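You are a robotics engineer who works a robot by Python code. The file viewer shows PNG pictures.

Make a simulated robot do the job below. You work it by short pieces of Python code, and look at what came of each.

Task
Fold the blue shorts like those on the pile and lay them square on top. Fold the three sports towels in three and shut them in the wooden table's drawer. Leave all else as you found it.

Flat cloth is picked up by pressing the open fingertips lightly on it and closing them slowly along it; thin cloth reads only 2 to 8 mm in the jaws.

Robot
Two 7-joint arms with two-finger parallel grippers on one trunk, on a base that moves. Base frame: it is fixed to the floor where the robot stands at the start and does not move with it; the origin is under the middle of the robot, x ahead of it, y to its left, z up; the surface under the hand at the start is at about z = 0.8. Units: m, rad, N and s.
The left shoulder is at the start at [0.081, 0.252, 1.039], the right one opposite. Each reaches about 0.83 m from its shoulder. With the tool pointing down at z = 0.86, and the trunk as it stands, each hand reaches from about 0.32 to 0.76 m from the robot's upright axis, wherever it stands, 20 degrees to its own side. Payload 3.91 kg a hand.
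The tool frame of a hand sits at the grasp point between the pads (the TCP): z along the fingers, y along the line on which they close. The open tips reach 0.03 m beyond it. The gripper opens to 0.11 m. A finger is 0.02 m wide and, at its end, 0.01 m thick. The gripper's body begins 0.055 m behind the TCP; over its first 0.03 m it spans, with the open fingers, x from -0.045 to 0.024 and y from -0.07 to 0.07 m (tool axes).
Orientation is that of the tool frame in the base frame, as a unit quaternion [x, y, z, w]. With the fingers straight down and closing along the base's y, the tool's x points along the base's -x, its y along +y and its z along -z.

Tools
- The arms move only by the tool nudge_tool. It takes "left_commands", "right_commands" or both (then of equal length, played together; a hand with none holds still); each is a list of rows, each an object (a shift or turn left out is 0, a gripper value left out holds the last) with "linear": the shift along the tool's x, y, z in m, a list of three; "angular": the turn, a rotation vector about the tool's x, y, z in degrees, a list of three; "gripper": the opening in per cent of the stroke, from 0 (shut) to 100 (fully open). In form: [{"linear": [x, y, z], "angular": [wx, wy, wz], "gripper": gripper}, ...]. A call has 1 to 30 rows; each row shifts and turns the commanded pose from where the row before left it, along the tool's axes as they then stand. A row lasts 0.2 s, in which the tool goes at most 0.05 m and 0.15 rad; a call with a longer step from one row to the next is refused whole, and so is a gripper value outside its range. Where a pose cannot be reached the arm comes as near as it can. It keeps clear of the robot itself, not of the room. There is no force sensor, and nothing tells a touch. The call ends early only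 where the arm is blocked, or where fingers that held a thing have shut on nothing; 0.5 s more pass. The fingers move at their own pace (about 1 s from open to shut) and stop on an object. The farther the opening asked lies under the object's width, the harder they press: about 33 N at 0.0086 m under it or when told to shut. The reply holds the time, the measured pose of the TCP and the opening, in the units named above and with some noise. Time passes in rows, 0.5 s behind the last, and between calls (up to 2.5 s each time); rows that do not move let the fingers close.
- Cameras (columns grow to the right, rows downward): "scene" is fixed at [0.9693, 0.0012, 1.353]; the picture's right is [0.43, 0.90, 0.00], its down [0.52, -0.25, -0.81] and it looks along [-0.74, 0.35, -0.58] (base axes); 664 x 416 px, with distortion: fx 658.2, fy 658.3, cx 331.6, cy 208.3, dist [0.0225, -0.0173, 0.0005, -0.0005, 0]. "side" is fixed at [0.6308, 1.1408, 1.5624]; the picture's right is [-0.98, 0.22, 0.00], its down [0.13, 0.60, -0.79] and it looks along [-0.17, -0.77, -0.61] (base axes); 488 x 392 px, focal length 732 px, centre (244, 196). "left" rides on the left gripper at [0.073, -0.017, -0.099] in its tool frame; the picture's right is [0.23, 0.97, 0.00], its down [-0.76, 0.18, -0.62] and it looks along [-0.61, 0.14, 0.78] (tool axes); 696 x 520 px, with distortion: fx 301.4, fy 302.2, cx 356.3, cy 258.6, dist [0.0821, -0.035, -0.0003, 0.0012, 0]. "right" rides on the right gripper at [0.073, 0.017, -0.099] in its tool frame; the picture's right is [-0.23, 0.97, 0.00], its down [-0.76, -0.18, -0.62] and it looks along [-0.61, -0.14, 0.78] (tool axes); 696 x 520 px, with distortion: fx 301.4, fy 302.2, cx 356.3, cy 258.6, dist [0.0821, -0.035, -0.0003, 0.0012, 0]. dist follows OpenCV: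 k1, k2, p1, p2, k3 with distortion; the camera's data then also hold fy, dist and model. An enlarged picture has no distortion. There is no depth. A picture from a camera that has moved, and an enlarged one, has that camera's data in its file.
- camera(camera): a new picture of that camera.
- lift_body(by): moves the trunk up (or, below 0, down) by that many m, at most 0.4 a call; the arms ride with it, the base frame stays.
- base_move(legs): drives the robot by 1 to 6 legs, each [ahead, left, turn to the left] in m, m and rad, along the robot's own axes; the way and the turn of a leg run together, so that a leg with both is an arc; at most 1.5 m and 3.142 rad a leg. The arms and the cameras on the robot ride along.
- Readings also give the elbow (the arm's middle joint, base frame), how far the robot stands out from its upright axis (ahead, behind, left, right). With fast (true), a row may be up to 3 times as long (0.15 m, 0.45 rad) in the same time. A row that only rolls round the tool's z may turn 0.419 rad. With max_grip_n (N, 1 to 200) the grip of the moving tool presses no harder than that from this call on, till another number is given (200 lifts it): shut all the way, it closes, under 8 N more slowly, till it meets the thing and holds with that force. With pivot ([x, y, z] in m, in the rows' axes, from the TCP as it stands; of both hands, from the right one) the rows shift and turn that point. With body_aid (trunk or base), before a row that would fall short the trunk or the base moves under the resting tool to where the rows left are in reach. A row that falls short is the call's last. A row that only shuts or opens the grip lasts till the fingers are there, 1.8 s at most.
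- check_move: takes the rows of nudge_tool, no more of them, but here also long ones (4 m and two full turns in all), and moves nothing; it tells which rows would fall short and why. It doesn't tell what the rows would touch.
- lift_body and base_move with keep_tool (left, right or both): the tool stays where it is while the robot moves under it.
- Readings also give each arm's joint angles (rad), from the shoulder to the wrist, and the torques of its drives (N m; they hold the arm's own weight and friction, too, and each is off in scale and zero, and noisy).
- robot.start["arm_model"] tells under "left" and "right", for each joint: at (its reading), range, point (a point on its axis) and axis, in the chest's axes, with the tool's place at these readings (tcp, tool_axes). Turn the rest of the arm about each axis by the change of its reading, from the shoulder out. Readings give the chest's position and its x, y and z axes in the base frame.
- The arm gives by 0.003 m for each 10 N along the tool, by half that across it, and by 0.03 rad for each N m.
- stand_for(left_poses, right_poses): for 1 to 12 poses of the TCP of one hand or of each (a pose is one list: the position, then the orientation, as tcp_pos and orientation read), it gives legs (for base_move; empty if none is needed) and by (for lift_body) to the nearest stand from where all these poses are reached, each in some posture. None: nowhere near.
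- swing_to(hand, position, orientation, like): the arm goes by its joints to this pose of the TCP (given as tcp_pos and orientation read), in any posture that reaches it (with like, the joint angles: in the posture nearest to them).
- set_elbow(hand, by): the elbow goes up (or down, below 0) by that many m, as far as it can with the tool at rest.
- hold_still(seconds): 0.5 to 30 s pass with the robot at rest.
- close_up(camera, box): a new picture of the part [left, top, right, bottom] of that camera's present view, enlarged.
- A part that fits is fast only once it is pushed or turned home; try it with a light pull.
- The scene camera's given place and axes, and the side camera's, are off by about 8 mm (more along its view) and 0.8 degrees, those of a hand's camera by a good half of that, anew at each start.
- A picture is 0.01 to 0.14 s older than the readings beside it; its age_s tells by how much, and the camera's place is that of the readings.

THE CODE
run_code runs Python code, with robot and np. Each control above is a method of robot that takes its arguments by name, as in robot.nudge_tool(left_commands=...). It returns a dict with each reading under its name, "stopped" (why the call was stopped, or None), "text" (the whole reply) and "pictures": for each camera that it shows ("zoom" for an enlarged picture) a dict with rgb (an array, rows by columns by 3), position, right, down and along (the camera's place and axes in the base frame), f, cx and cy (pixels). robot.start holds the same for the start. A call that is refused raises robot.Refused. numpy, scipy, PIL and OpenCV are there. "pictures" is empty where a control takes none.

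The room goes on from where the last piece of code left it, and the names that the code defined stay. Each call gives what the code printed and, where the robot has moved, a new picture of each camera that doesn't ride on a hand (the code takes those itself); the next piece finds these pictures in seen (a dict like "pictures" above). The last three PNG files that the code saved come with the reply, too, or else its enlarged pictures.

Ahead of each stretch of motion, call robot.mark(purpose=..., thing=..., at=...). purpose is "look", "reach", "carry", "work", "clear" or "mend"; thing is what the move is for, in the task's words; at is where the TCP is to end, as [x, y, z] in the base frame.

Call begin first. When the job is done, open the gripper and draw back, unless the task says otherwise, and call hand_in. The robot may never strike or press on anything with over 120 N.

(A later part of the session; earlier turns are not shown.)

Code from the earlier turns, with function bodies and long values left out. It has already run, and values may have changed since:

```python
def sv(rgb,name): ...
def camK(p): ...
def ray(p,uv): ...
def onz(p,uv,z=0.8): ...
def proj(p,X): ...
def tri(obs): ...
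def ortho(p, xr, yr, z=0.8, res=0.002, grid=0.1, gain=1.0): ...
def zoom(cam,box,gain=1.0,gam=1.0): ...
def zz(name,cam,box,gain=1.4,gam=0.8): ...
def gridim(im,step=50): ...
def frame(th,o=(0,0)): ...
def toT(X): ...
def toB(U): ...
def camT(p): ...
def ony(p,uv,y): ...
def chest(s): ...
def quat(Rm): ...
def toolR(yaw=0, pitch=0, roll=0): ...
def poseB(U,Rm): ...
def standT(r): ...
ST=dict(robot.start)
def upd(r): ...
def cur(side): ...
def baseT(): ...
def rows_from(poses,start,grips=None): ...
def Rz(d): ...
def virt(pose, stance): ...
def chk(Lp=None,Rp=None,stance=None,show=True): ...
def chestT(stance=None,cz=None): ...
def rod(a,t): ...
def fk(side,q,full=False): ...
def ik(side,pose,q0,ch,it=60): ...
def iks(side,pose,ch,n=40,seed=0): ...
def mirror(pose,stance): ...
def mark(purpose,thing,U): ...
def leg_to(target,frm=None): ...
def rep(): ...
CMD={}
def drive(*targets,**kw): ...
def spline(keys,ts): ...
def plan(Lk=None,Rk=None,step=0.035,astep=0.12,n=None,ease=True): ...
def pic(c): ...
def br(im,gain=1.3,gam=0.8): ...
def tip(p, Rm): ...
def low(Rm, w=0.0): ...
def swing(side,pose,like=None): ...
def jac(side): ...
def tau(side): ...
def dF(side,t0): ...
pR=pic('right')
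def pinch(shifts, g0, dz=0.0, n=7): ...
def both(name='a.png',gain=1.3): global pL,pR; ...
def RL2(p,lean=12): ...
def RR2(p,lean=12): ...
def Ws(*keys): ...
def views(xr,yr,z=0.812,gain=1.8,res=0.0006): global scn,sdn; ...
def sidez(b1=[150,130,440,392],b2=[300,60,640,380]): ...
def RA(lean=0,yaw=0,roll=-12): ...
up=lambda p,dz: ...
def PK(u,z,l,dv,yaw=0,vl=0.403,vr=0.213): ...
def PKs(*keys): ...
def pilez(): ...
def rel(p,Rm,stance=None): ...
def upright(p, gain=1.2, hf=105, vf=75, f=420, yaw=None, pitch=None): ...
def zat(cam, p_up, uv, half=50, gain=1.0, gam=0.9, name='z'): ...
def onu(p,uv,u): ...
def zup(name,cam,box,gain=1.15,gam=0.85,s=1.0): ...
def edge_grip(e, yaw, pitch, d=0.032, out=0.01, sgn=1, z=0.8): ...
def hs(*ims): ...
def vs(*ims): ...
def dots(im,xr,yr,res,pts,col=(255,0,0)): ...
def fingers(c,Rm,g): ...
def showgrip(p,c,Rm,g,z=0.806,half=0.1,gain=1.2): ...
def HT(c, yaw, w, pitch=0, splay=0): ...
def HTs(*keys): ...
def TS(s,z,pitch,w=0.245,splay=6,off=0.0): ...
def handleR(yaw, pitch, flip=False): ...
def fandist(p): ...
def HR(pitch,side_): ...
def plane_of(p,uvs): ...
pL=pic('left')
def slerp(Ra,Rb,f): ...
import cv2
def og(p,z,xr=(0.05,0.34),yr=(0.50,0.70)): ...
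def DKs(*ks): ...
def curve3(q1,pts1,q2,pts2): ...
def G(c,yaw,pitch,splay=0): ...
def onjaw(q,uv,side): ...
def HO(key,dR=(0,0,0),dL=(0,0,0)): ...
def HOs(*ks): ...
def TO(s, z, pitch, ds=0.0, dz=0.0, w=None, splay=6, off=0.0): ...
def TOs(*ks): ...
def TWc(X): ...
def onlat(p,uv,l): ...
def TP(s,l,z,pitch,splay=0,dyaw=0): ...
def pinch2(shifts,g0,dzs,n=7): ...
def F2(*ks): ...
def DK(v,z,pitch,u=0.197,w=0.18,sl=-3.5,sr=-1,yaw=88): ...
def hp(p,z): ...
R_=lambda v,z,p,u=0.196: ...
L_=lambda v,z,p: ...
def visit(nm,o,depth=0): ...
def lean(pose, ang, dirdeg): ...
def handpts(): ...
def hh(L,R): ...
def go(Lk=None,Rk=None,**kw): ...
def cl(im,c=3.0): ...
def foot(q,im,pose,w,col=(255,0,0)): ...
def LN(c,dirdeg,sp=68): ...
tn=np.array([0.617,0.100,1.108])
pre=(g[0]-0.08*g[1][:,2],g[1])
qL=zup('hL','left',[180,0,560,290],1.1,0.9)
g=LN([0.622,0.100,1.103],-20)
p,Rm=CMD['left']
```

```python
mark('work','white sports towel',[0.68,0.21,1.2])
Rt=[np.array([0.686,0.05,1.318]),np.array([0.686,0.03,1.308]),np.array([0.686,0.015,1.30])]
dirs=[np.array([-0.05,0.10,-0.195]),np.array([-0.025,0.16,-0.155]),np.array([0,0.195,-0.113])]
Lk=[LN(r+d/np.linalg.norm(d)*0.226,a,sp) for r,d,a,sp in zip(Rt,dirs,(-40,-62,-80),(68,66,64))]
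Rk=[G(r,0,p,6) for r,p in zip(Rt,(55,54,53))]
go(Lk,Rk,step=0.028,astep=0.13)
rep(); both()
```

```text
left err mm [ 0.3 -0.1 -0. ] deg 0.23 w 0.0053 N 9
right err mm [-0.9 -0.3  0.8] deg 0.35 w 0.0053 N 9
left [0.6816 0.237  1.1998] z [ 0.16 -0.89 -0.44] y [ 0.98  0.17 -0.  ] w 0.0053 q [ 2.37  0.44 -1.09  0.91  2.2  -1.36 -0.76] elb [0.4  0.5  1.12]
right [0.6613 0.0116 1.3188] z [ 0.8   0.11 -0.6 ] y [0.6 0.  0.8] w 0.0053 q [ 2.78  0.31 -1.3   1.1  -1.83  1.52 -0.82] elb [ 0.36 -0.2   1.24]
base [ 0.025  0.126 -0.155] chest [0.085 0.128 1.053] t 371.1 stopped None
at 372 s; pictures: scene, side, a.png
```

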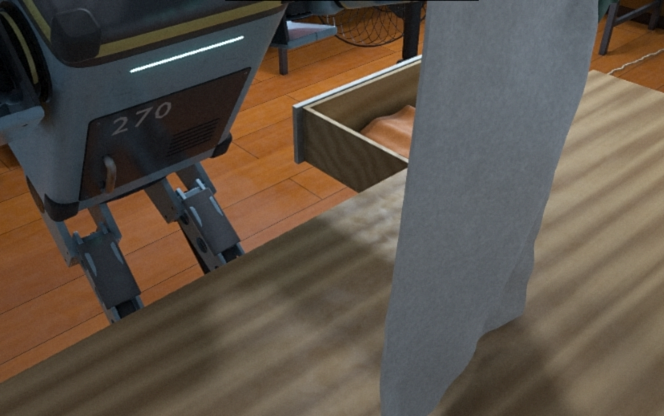

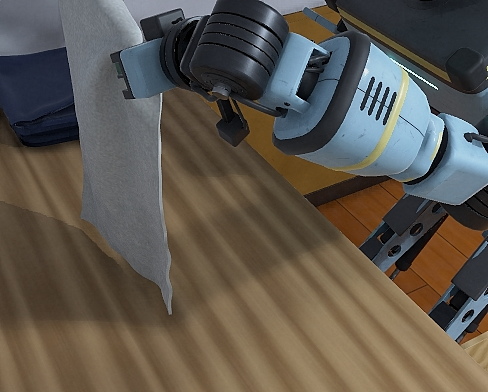

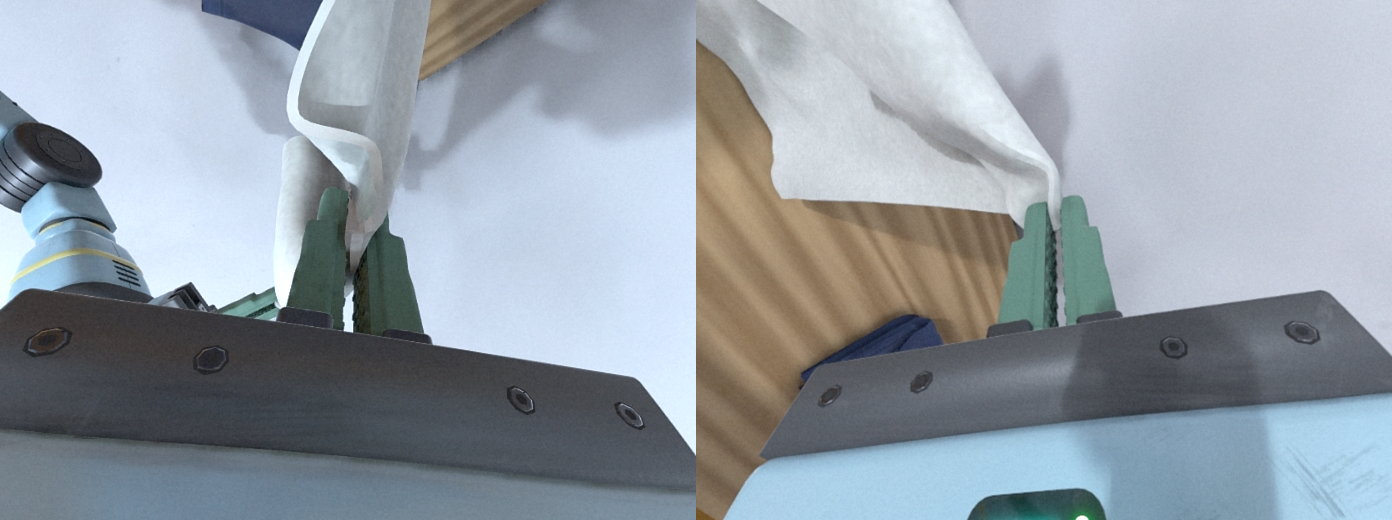

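```python
sc,sd=pic('scene'),pic('side'); both()
sv(np.hstack([gridim(cv2.resize(np.clip(sc['rgb'][216:416,340:600]*1.5,0,255).astype(np.uint8),None,fx=3,fy=3),150),gridim(cv2.resize(sd['rgb'][150:350,40:240].astype(np.uint8),None,fx=3,fy=3),150)]),'z1.png')
```

```text
at 374 s; pictures: a.png, z1.png
```

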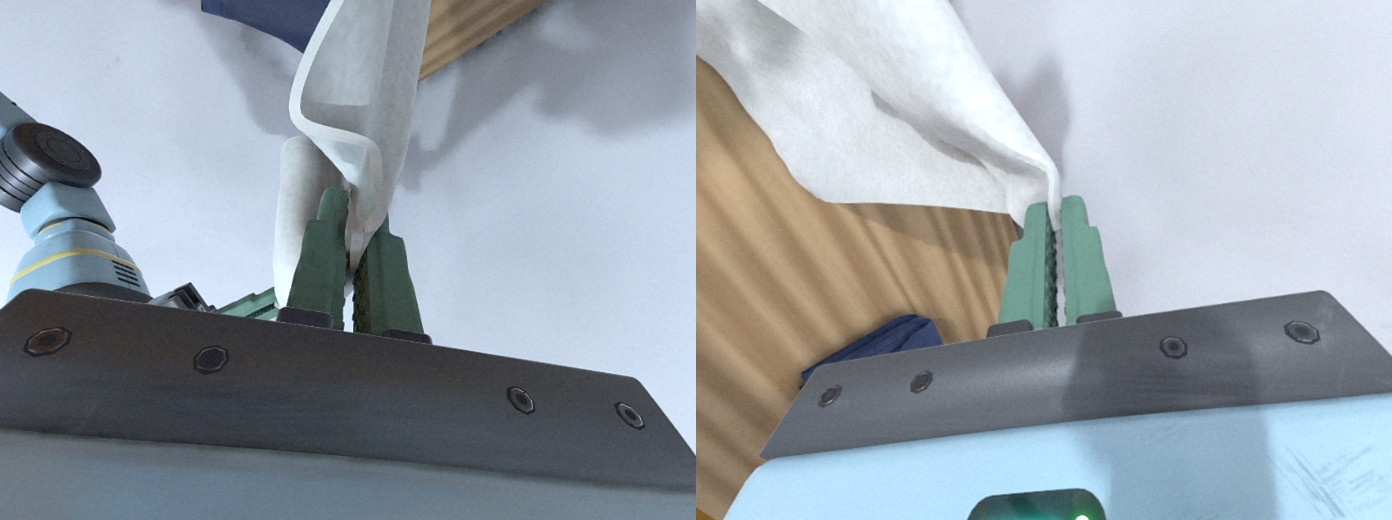

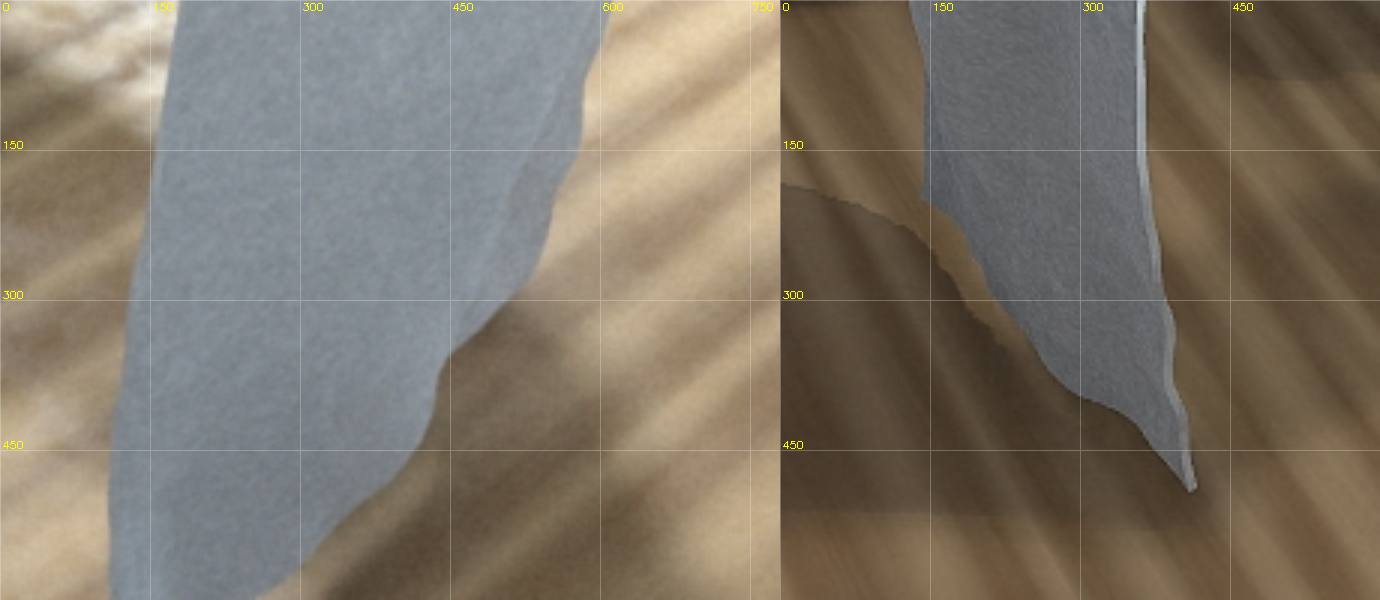

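```python
def sh_(s,d): return (CMD[s][0]+np.array(d),CMD[s][1])
ds=[(0.016,0,-0.022),(0.034,0,-0.06),(0.044,0,-0.125)]
mark('work','white sports towel',[0.92,0.1,0.95])
go([sh_('left',np.array(d)+[0,0,0.004*(i+1)]) for i,d in enumerate(ds)],[sh_('right',d) for d in ds],step=0.026)
sd=pic('side'); sc=pic('scene'); rep()
```

```text
left err mm [0.4 0.4 0.3] deg 0.26 w 0.0053 N 6
right err mm [-0.8  0.4  0.2] deg 0.5 w 0.0049 N 6
left [0.7257 0.2375 1.0871] z [ 0.16 -0.89 -0.44] y [ 0.98  0.18 -0.  ] w 0.0053 q [ 2.19  0.42 -1.12  0.85  2.2  -1.27 -0.96] elb [0.42 0.49 1.07]
right [0.7054 0.0123 1.1932] z [ 0.8   0.11 -0.6 ] y [0.6  0.01 0.8 ] w 0.0049 q [ 2.56  0.42 -1.37  1.36 -1.96  1.36 -0.67] elb [ 0.39 -0.23  1.17]
base [ 0.025  0.126 -0.155] chest [0.086 0.128 1.053] t 375.2 stopped None
at 376 s; pictures: scene, side
```

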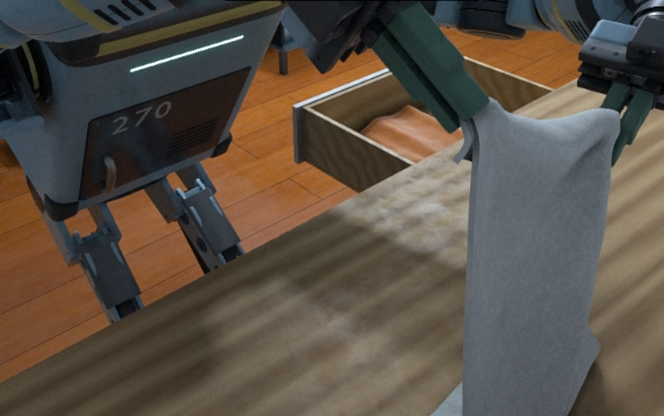

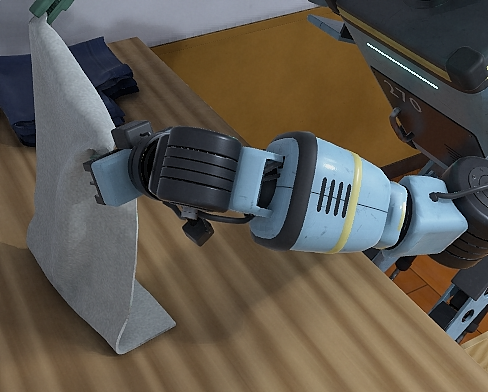

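```python
drive((0.21,0.126,0)); rep(); both()
```

```text
left [0.9111 0.2368 1.086 ] z [ 0.16 -0.88 -0.44] y [ 0.98  0.18 -0.  ] w 0.0053 q [ 2.19  0.41 -1.12  0.85  2.19 -1.27 -0.96] elb [0.6  0.49 1.07]
right [0.8913 0.0121 1.1926] z [ 0.8   0.11 -0.6 ] y [0.6  0.01 0.8 ] w 0.0049 q [ 2.56  0.42 -1.37  1.35 -1.96  1.36 -0.67] elb [ 0.58 -0.23  1.17]
base [ 0.209  0.13  -0.212] chest [0.271 0.128 1.053] t 379.6 stopped None
at 380 s; pictures: scene, side, a.png
```

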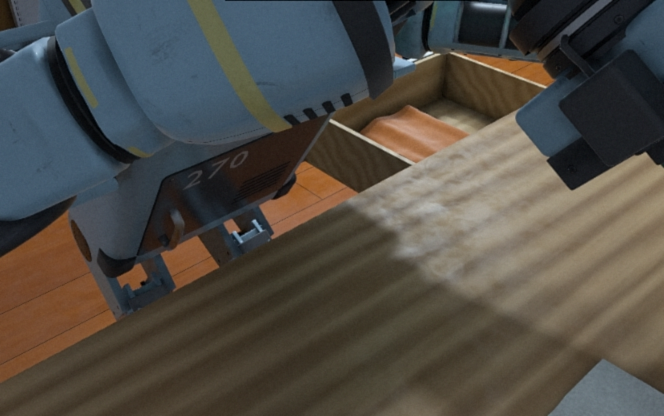

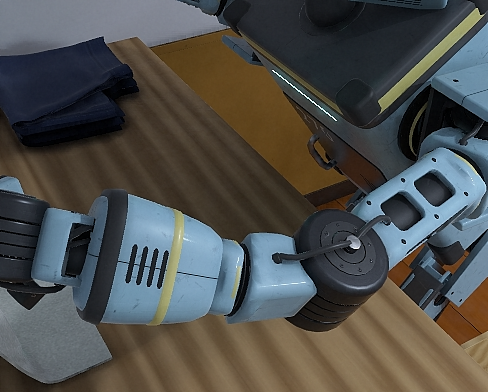

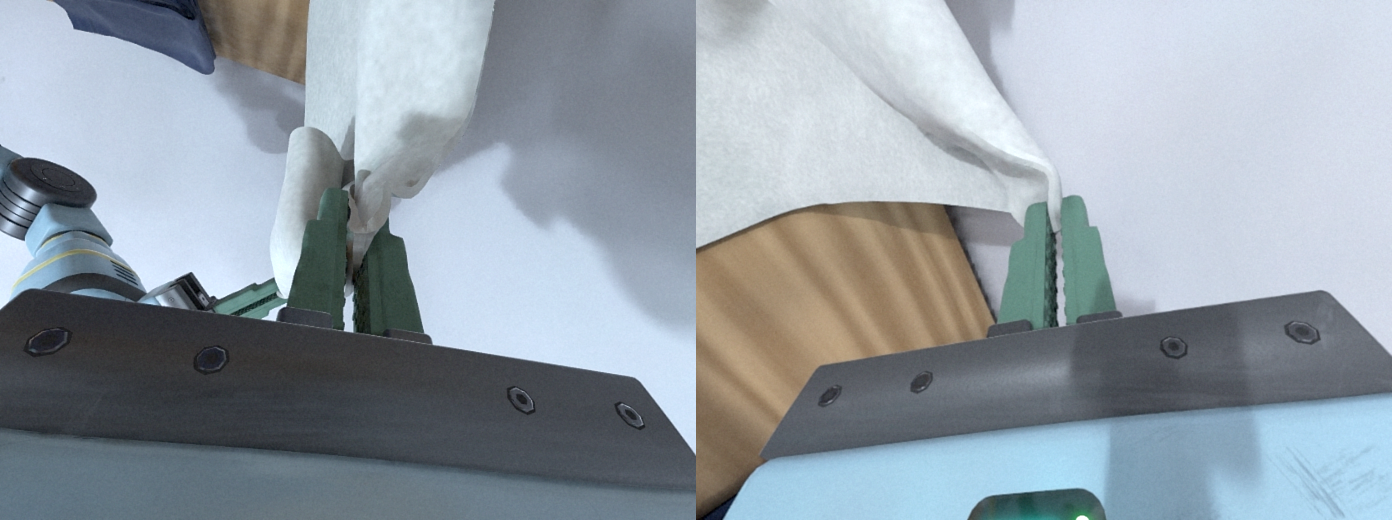

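```python
sc,sd=pic('scene'),pic('side'); print(tri([(sc,[604,359]),(sd,[112,359])]), onz(sc,[[548,415],[663,391]],0.803).round(3).tolist(), onz(pR,[[0,247],[80,215]],0.803).round(3).tolist())
Lk=[LN([0.93,0.212,0.98],-72,60),LN([0.93,0.215,0.895],-68,55)]
Rk=[G([0.945,0.012,1.06],0,50,6),G([0.945,0.0,0.905],0,42,6)]
go(Lk,Rk,dry=True)
```

```text
(array([0.76933639, 0.26781162, 0.80154152]), [0.0050767102401370464, 0.005076710240137194]) [[0.764, 0.159, 0.803], [0.827, 0.273, 0.803]] [[0.792, -0.001, 0.803], [0.863, -0.001, 0.803]]
CHECK 8 every row is in reach
at 382 s; pictures: scene, side
```

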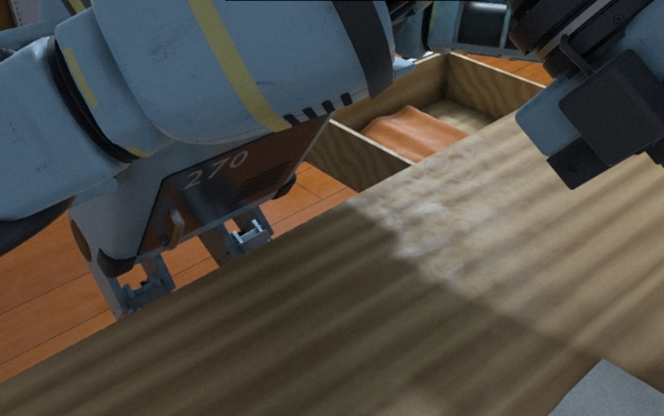

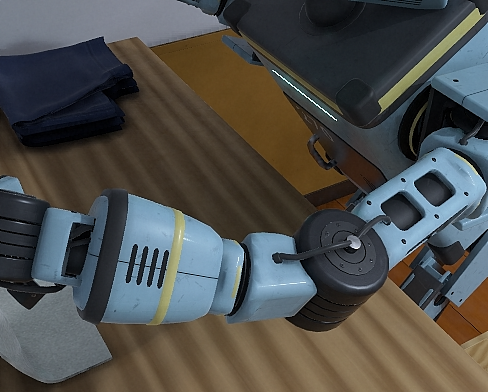

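```python
go(Lk,Rk,step=0.03)
mark('clear','white sports towel',[0.765,0.25,0.93])
L1,R1=CMD['left'],CMD['right']
go([(L1[0]-0.012*L1[1][:,2],L1[1])],[(R1[0]-0.008*R1[1][:,2],R1[1])],gl=[25,36,36],gr=[25,36,36],n=3)
hv=HT([0.768,0.133,0.895],0,0.232,6,0)
mark('reach','white sports towel',hv[0][0])
L2=(L1[0]-0.055*L1[1][:,2]+[0,0,0.012],slerp(L1[1],hv[0][1],0.12)); R2=(R1[0]-0.045*R1[1][:,2]+[0,0,0.012],slerp(R1[1],hv[1][1],0.12))
L3=(np.array([0.83,0.275,0.965]),slerp(L1[1],hv[0][1],0.6)); R3=(np.array([0.83,0.005,0.975]),slerp(R1[1],hv[1][1],0.6))
go([L2,L3,hv[0]],[R2,R3,hv[1]],gl=38,gr=38,step=0.033,astep=0.135)
rep(); both()
```

```text
left err mm [-1.3  0.8  0.2] deg 0.23 w 0.0053 N 10
right err mm [-0.5 -0.2  0.6] deg 0.22 w 0.0049 N 10
left err mm [-0.8  0.8  0.5] deg 0.23 w 0.0395 N 3
right err mm [-0.3  0.5  0.6] deg 0.36 w 0.0399 N 3
left err mm [-1.4  1.4  0.7] deg 0.1 w 0.0423 N 9
right err mm [-0.5  0.5 -0. ] deg 0.18 w 0.043 N 9
left [0.7635 0.2504 0.9255] z [ 0.11 -0.   -0.99] y [0.99 0.   0.11] w 0.0423 q [ 2.35  0.51 -1.63  1.65  1.65 -1.55 -0.44] elb [0.59 0.52 1.1 ]
right [0.7644 0.0175 0.9248] z [ 0.11 -0.   -0.99] y [0.99 0.   0.11] w 0.043 q [ 2.25  0.48 -1.48  1.63 -1.58  1.65 -0.42] elb [ 0.59 -0.25  1.07]
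base [ 0.209  0.13  -0.212] chest [0.271 0.128 1.053] t 388.3 stopped None
at 388 s; pictures: scene, side, a.png
```

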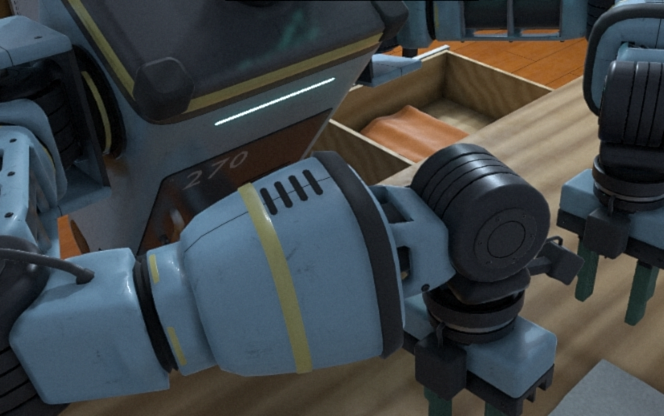

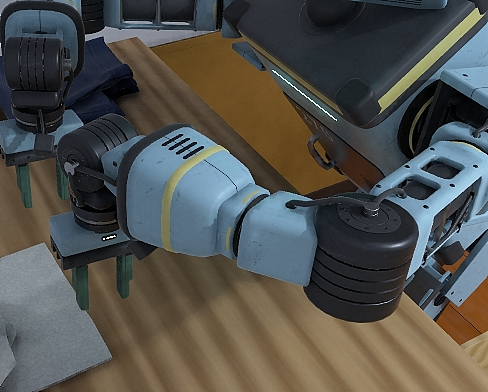

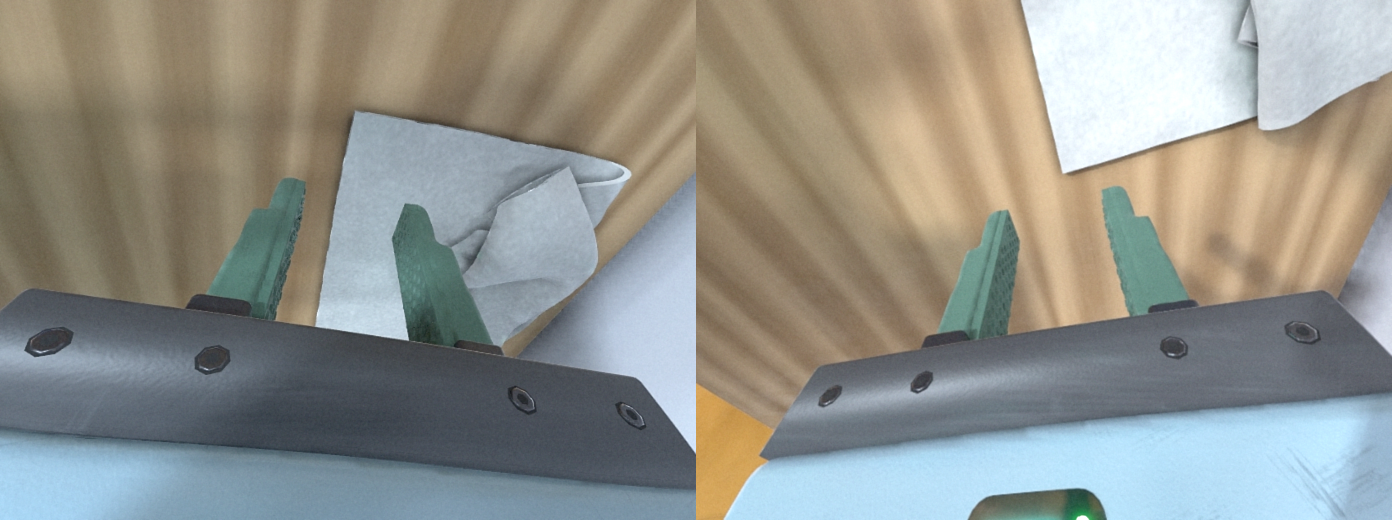

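```python
eL=onz(pL,[[355,111],[341,180],[325,270]],0.804); eR=onz(pR,[[1064-696,174],[1045-696,100],[1021-696,0]],0.804); print(eL.round(4),eR.round(4))
d=eL[0]-eR[0]; yw=np.degrees(np.arctan2(-d[0],d[1])); print(yw,np.linalg.norm(d))
n_=Rz(yw)@[1,0,0]; t_=Rz(yw)@[0,1,0]
cL=eL[0]-0.02*t_+0.012*n_; cR=eR[0]+0.02*t_+0.012*n_
gL=G([cL[0],cL[1],0.8055],yw,6); gR=G([cR[0],cR[1],0.8035],yw,6)
t0={s:tau(s) for s in ('left','right')}
go([up(gL,0.025),gL],[up(gR,0.025),gR],step=0.022)
print([dF(s,t0[s]).round(1) for s in t0]); both()
```

```text
[[0.7699 0.2739 0.804 ]
 [0.7702 0.2248 0.804 ]
 [0.7731 0.1314 0.804 ]] [[ 0.7818 -0.0023  0.804 ]
 [ 0.7796  0.0491  0.804 ]
 [ 0.7784  0.0981  0.804 ]]
2.4530106667475824 0.27643467692192386
left err mm [-0.7  0.5  1.3] deg 0.24 w 0.0423 N 5
right err mm [-0.4  0.4  0.3] deg 0.3 w 0.043 N 5
[array([ 3.4, -0.3,  0.3]), array([ 3.3, -0.2, -1.3])]
at 390 s; pictures: scene, side, a.png
```

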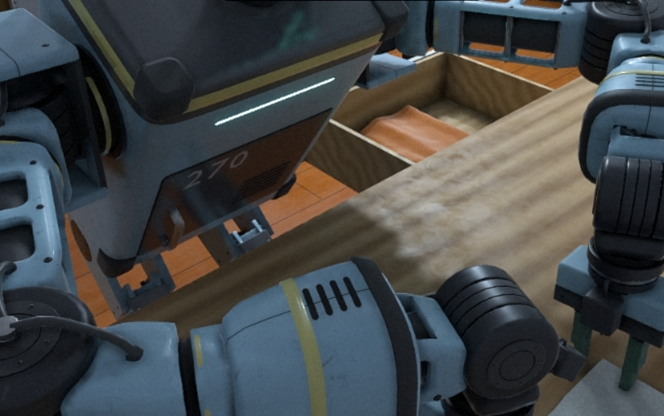

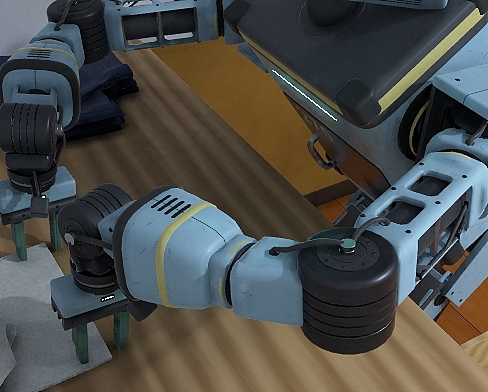

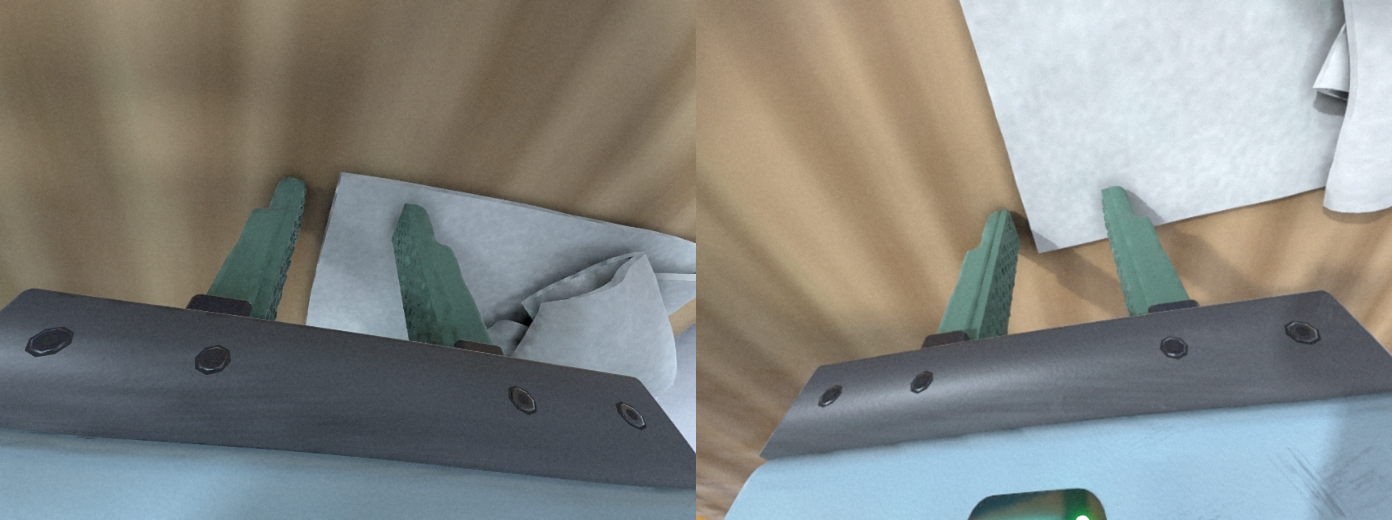

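```python
pinch2({'left':0.018*n_,'right':0.017*n_},38,{'left':-0.0008,'right':-0.0012})
both()
a=zz('t1','right',[280,130,440,290],1.0,1.0); b=zz('t2','left',[280,130,440,290],1.2,0.9); sv(np.hstack([b,a]),'z1.png')
```

```text
left err mm [-0.6  0.8  2.3] w 0.0056 None
right err mm [-0.7  0.4  0.9] w 0.0056 None
at 392 s; pictures: scene, side, a.png, z1.png
```

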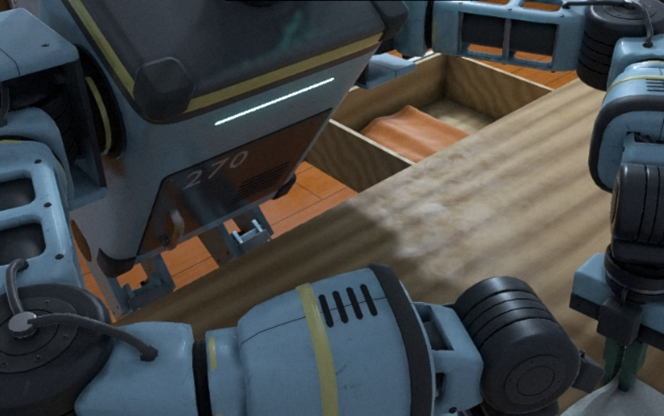

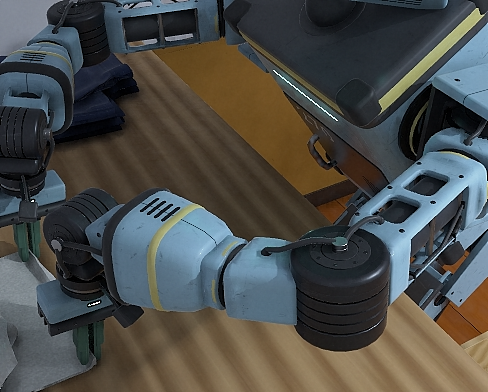

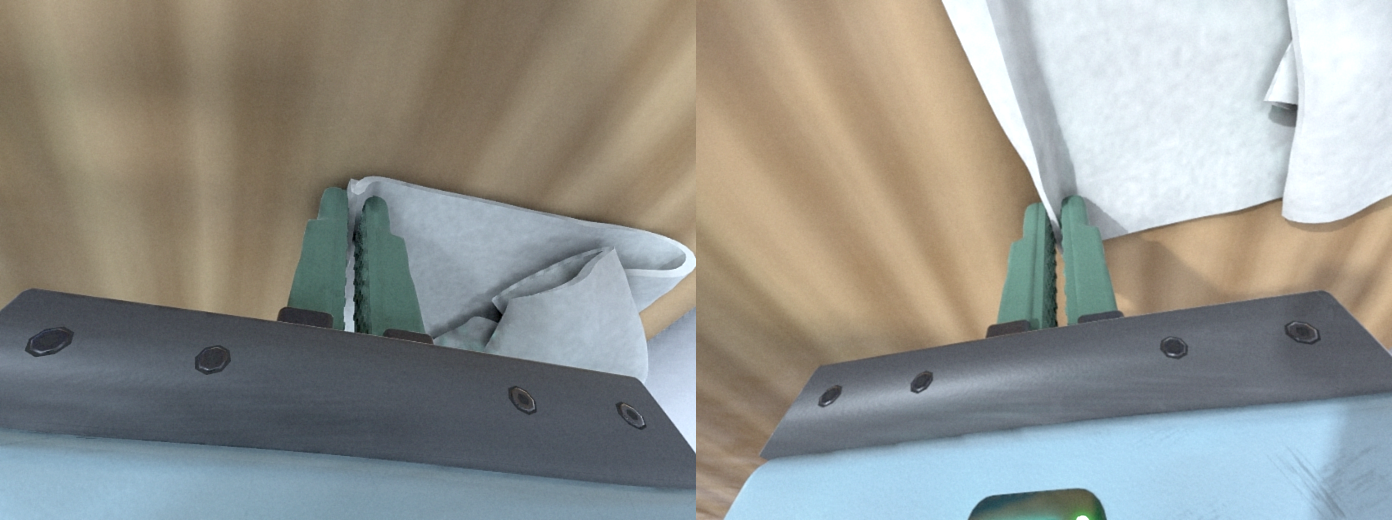

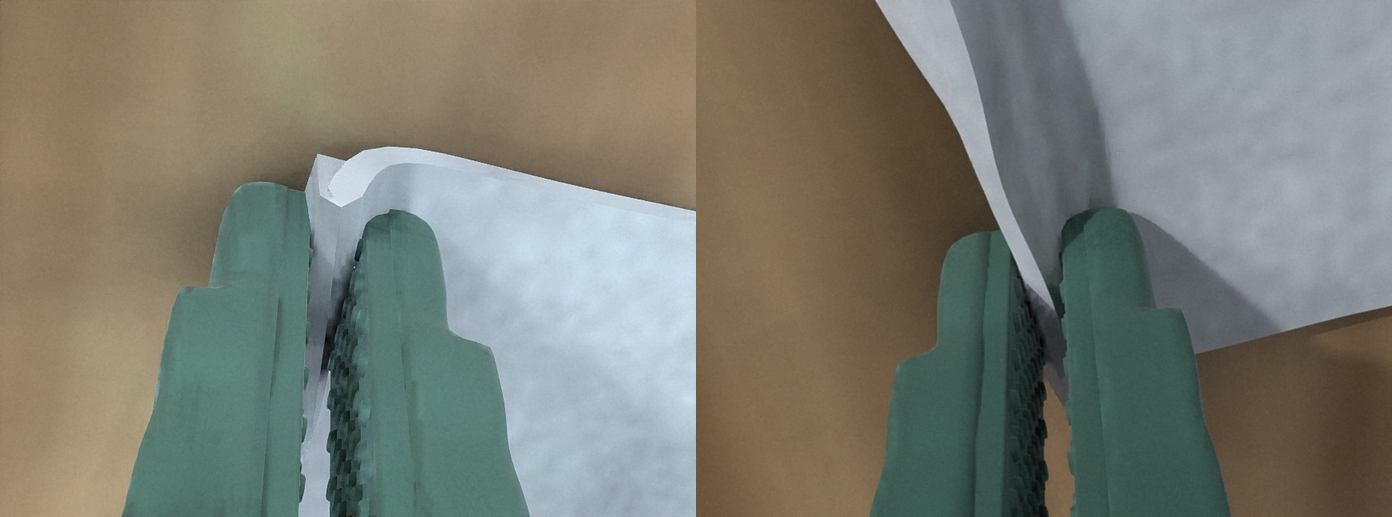

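```python
tL=CMD['left'][0]+0.03*CMD['left'][1][:,2]; tR=CMD['right'][0]+0.03*CMD['right'][1][:,2]; ctr=(tL+tR)/2; wW=float(np.linalg.norm(tL-tR)); print(ctr,wW)
ks=[(ctr+[0.004,0,0.05],yw,wW,7,1),([0.835,0.135,0.98],1.5,wW,18,4),([0.885,0.133,1.16],0.5,wW,38,6),([0.905,0.13,1.35],0,wW,60,7)]
mark('work','white sports towel',[0.88,0.25,1.365])
go(*HTs(*ks),step=0.033); rep(); both()
```

```text
[0.80532557 0.13706076 0.8035    ] 0.23644897219310243
left err mm [-0.4  1.7  0.6] deg 0.23 w 0.0053 N 17
right err mm [-0.7  0.5  0.3] deg 0.2 w 0.0053 N 17
left [0.8789 0.2536 1.3655] z [ 0.86 -0.12 -0.5 ] y [ 0.5  -0.    0.87] w 0.0053 q [ 2.82  0.23 -1.3   0.86  1.28 -1.39 -0.99] elb [0.54 0.43 1.25]
right [0.8785 0.0086 1.3652] z [ 0.86  0.12 -0.49] y [0.5  0.   0.87] w 0.0053 q [ 2.82  0.21 -1.29  0.85 -1.88  1.4  -0.98] elb [ 0.54 -0.17  1.25]
base [ 0.209  0.13  -0.212] chest [0.271 0.128 1.053] t 395.6 stopped None
at 396 s; pictures: scene, side, a.png
```

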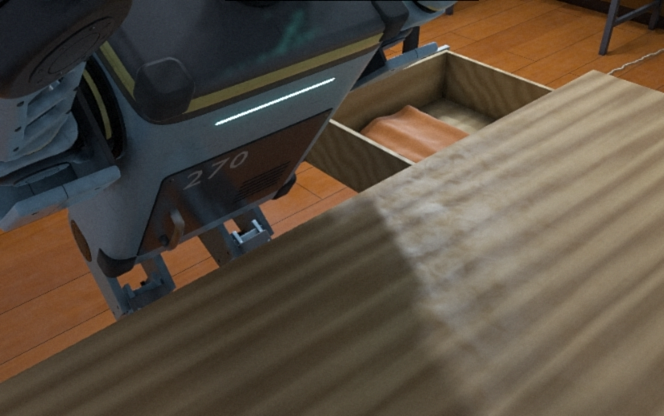

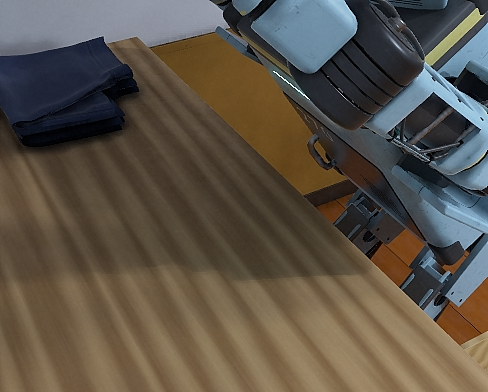

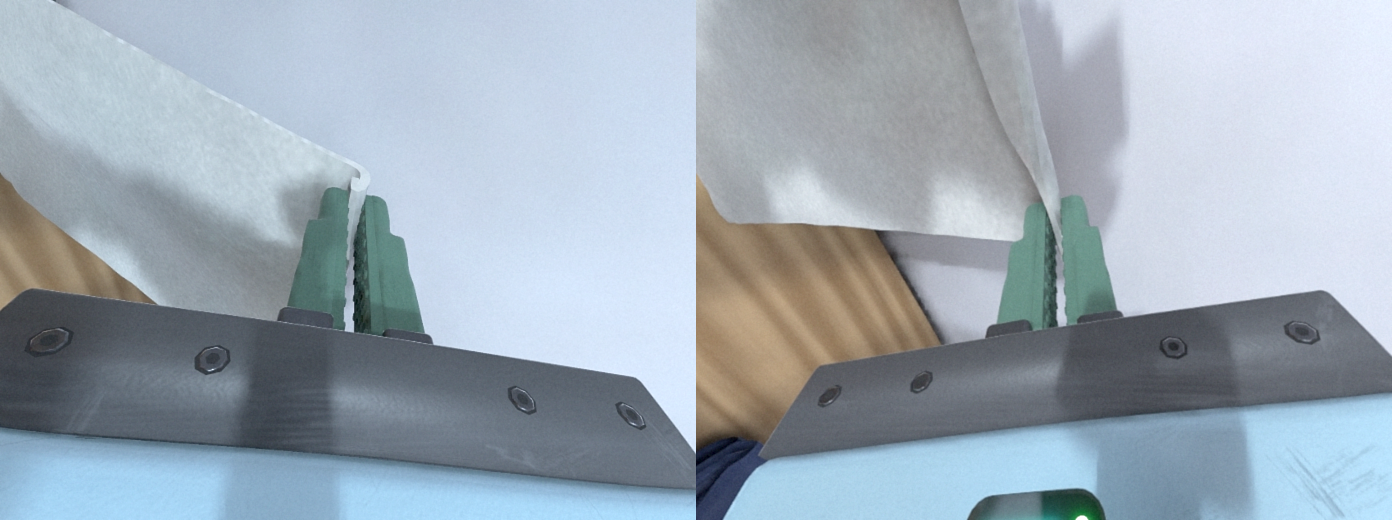

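```python
mark('work','white sports towel',[0.5,0.25,1.02])
go(*HTs(([0.925,0.128,1.315],0,wW,57,7),([0.92,0.127,1.265],0,wW,52,7)),step=0.022)
drive((0.075,0.127,0)); rep(); both()
a=zz('t2','side',[0,100,244,392],1.2,1.0); sv(a,'z2.png')
```

```text
left err mm [-0.6  1.1  0.4] deg 0.33 w 0.0053 N 4
right err mm [-0.1 -0.1  0.2] deg 0.25 w 0.0053 N 4
left [0.7544 0.2495 1.2846] z [ 0.78 -0.12 -0.61] y [0.61 0.   0.79] w 0.0053 q [ 2.69  0.28 -1.3   0.99  1.28 -1.43 -0.91] elb [0.42 0.44 1.22]
right [0.756  0.0046 1.2846] z [ 0.78  0.12 -0.61] y [0.61 0.   0.79] w 0.0053 q [ 2.7   0.28 -1.31  0.98 -1.86  1.43 -0.91] elb [ 0.43 -0.19  1.22]
base [0.07  0.12  0.189] chest [0.13  0.125 1.053] t 399.7 stopped None
at 401 s; pictures: scene, side, a.png, z2.png
```

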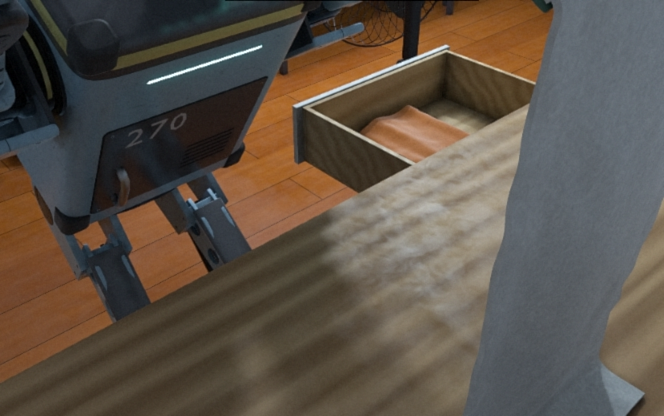

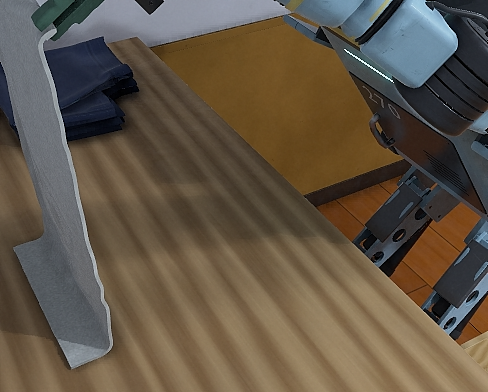

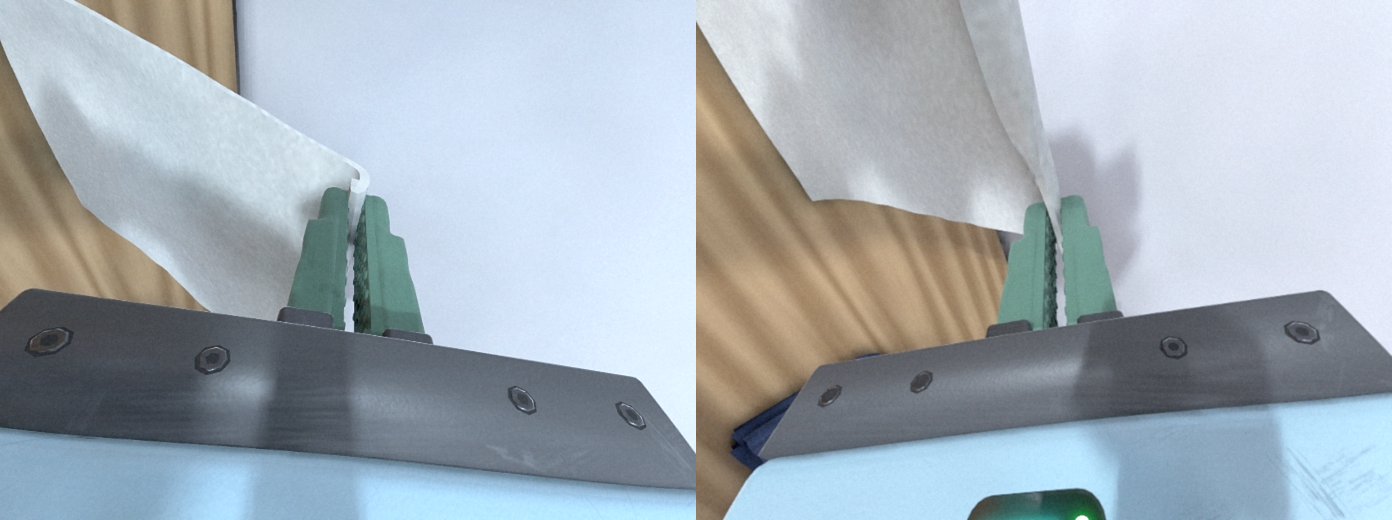

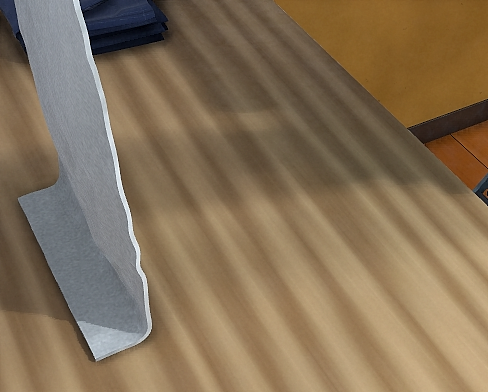

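```python
sd=pic('side'); fl=onz(sd,[71,368],0.804); fr=onz(sd,[14,248],0.804); d=fl-fr; yw=np.degrees(np.arctan2(-d[0],d[1])); print(fl,fr,np.linalg.norm(d),yw)
TW={'far':(fl+fr)[:2]/2,'yaw':float(yw)}; wO=wW
print(TWc([cur(s)[0]+0.03*cur(s)[1][:,2] for s in ('left','right')]).round(3))
```

```text
[0.82692222 0.25871384 0.804     ] [ 0.82616746 -0.01034894  0.804     ] 0.269063831866481 -0.16072236935100195
[[ 0.049  0.122  1.266]
 [ 0.047 -0.116  1.266]]
at 403 s; pictures: none, as the robot has not moved
```

```python
o={'off':0.002}
go(*TOs((0.13,1.19,38,0,0,o),(0.245,1.085,18,0,0,o),(0.335,1.0,2,0,0,o),(0.375,0.962,-6,0,0,o)),step=0.03)
rep(); both(); views((0.38,0.90),(-0.08,0.34),z=0.804,gain=1.2,res=0.0008)
a=zz('t1','scene',[200,120,480,300],1.4,0.9); sv(a,'z1.png')
```

```text
left err mm [ 2.3 -0.6 -0.5] deg 0.25 w 0.0053 N 15
right err mm [ 0.5  0.5 -0.2] deg 0.14 w 0.0053 N 15
left [0.4573 0.2479 0.9912] z [-0.1  -0.11 -0.99] y [ 0.99  0.   -0.1 ] w 0.0053 q [ 2.35  0.67 -1.34  2.09  2.   -1.7  -0.07] elb [0.42 0.56 1.1 ]
right [0.4548 0.0064 0.9915] z [-0.1   0.11 -0.99] y [ 0.99 -0.   -0.1 ] w 0.0053 q [ 2.37  0.67 -1.36  2.1  -1.13  1.68 -0.06] elb [ 0.42 -0.31  1.11]
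base [0.069 0.12  0.189] chest [0.131 0.125 1.052] t 407.0 stopped None
at 407 s; pictures: scene, side, a.png, o.png, z1.png
```

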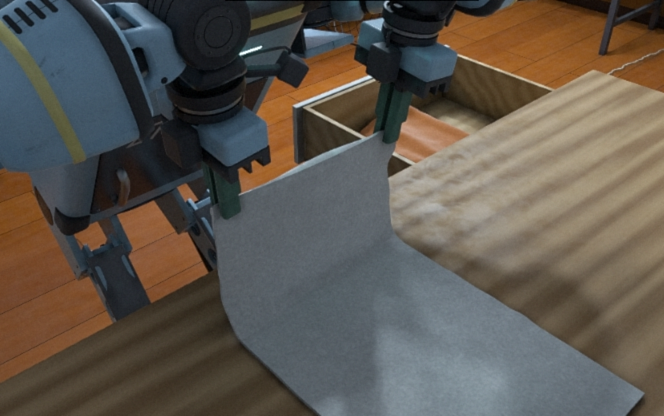

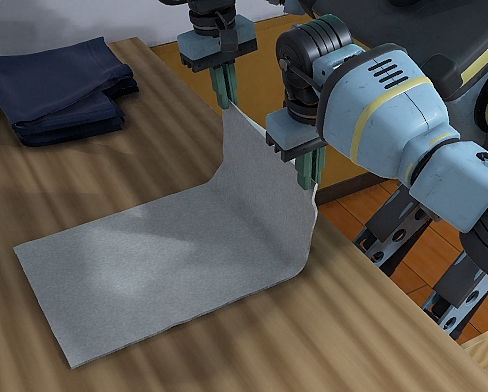

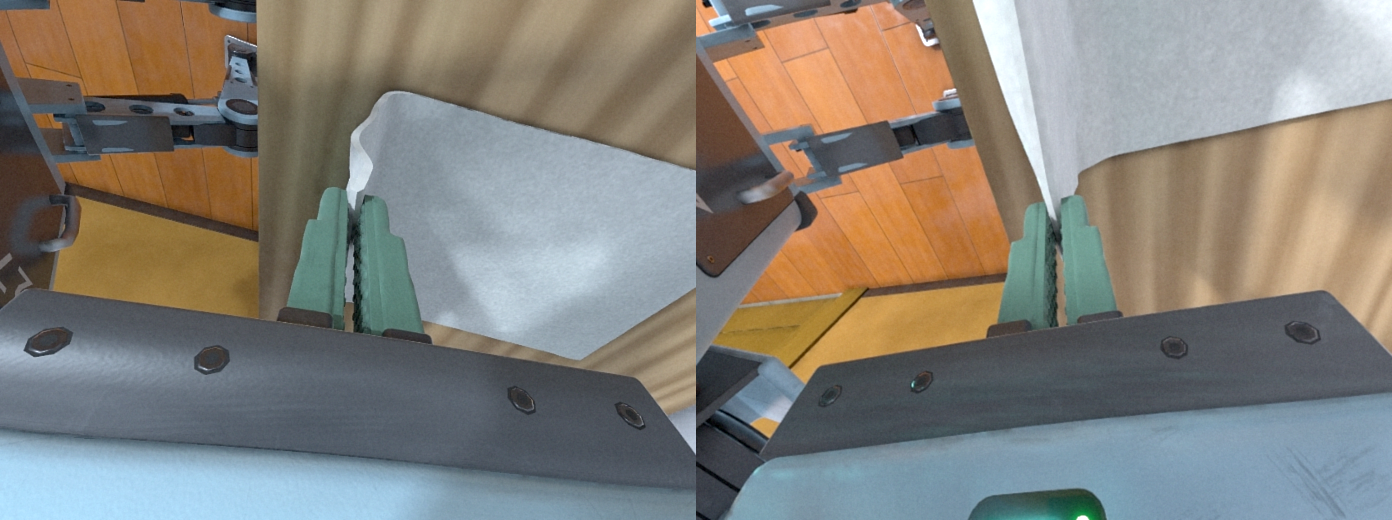

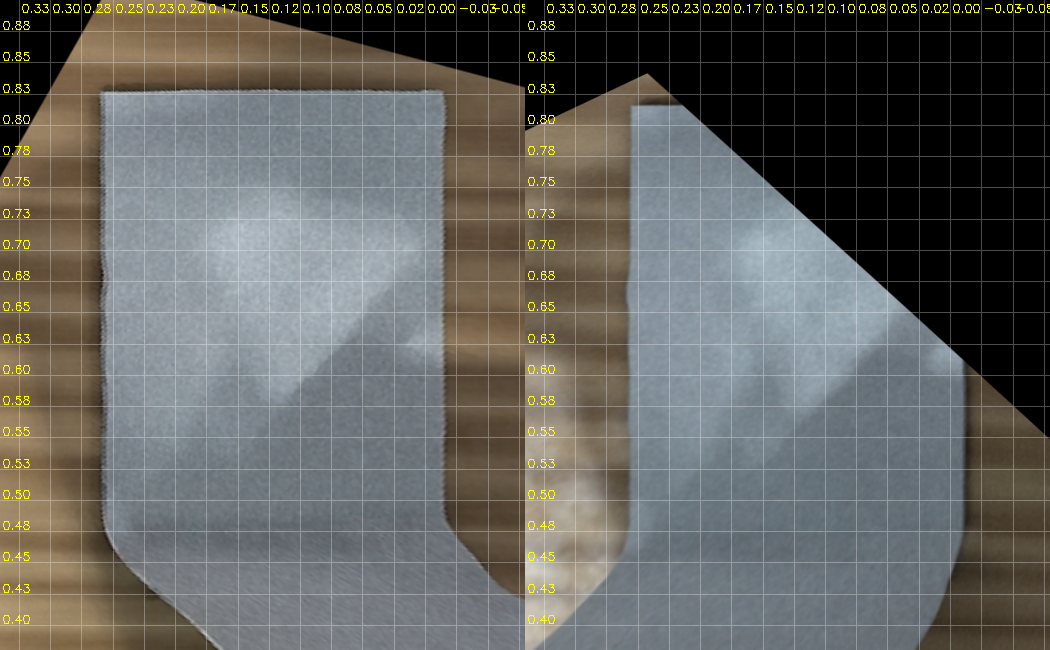

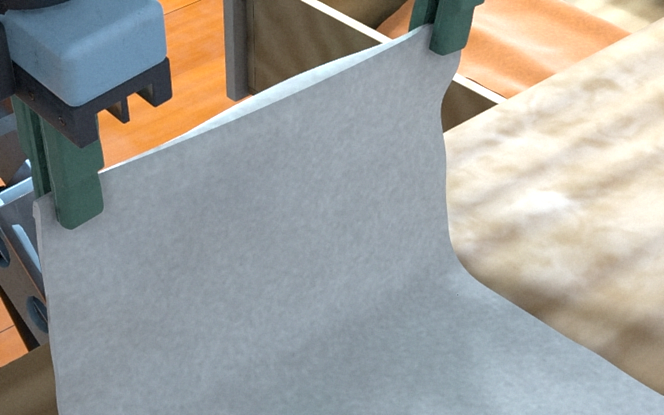

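```python
Lk,Rk=TOs((0.337,0.938,-14,0,0,o),(0.267,0.89,-22,0,0,o),(0.224,0.828,-29,0,0,o))
mark('work','white sports towel',Lk[-1][0])
go(Lk,Rk,step=0.024)
both('a0.png')
print(TWc(onz(pic('side'),[[71,368],[14,248]],0.804)).round(3))
Lk,Rk=TOs((0.212,0.834,-27,0,0,o))
mark('clear','white sports towel',Lk[-1][0])
go(Lk,Rk,gl=[10,38,38],gr=[10,38,38],n=4)
both()
```

```text
left err mm [ 1.7 -0.6 -0.7] deg 0.06 w 0.0053 N 10
right err mm [ 0.8 -0.1 -0.6] deg 0.27 w 0.0053 N 10
[[ 0.     0.135  0.804]
 [ 0.    -0.135  0.804]]
left err mm [ 2.1  0.1 -0.4] deg 0.37 w 0.0413 N 4
right err mm [ 1.6  0.7 -0.5] deg 0.47 w 0.0423 N 4
at 412 s; pictures: scene, side, a0.png, a.png
```

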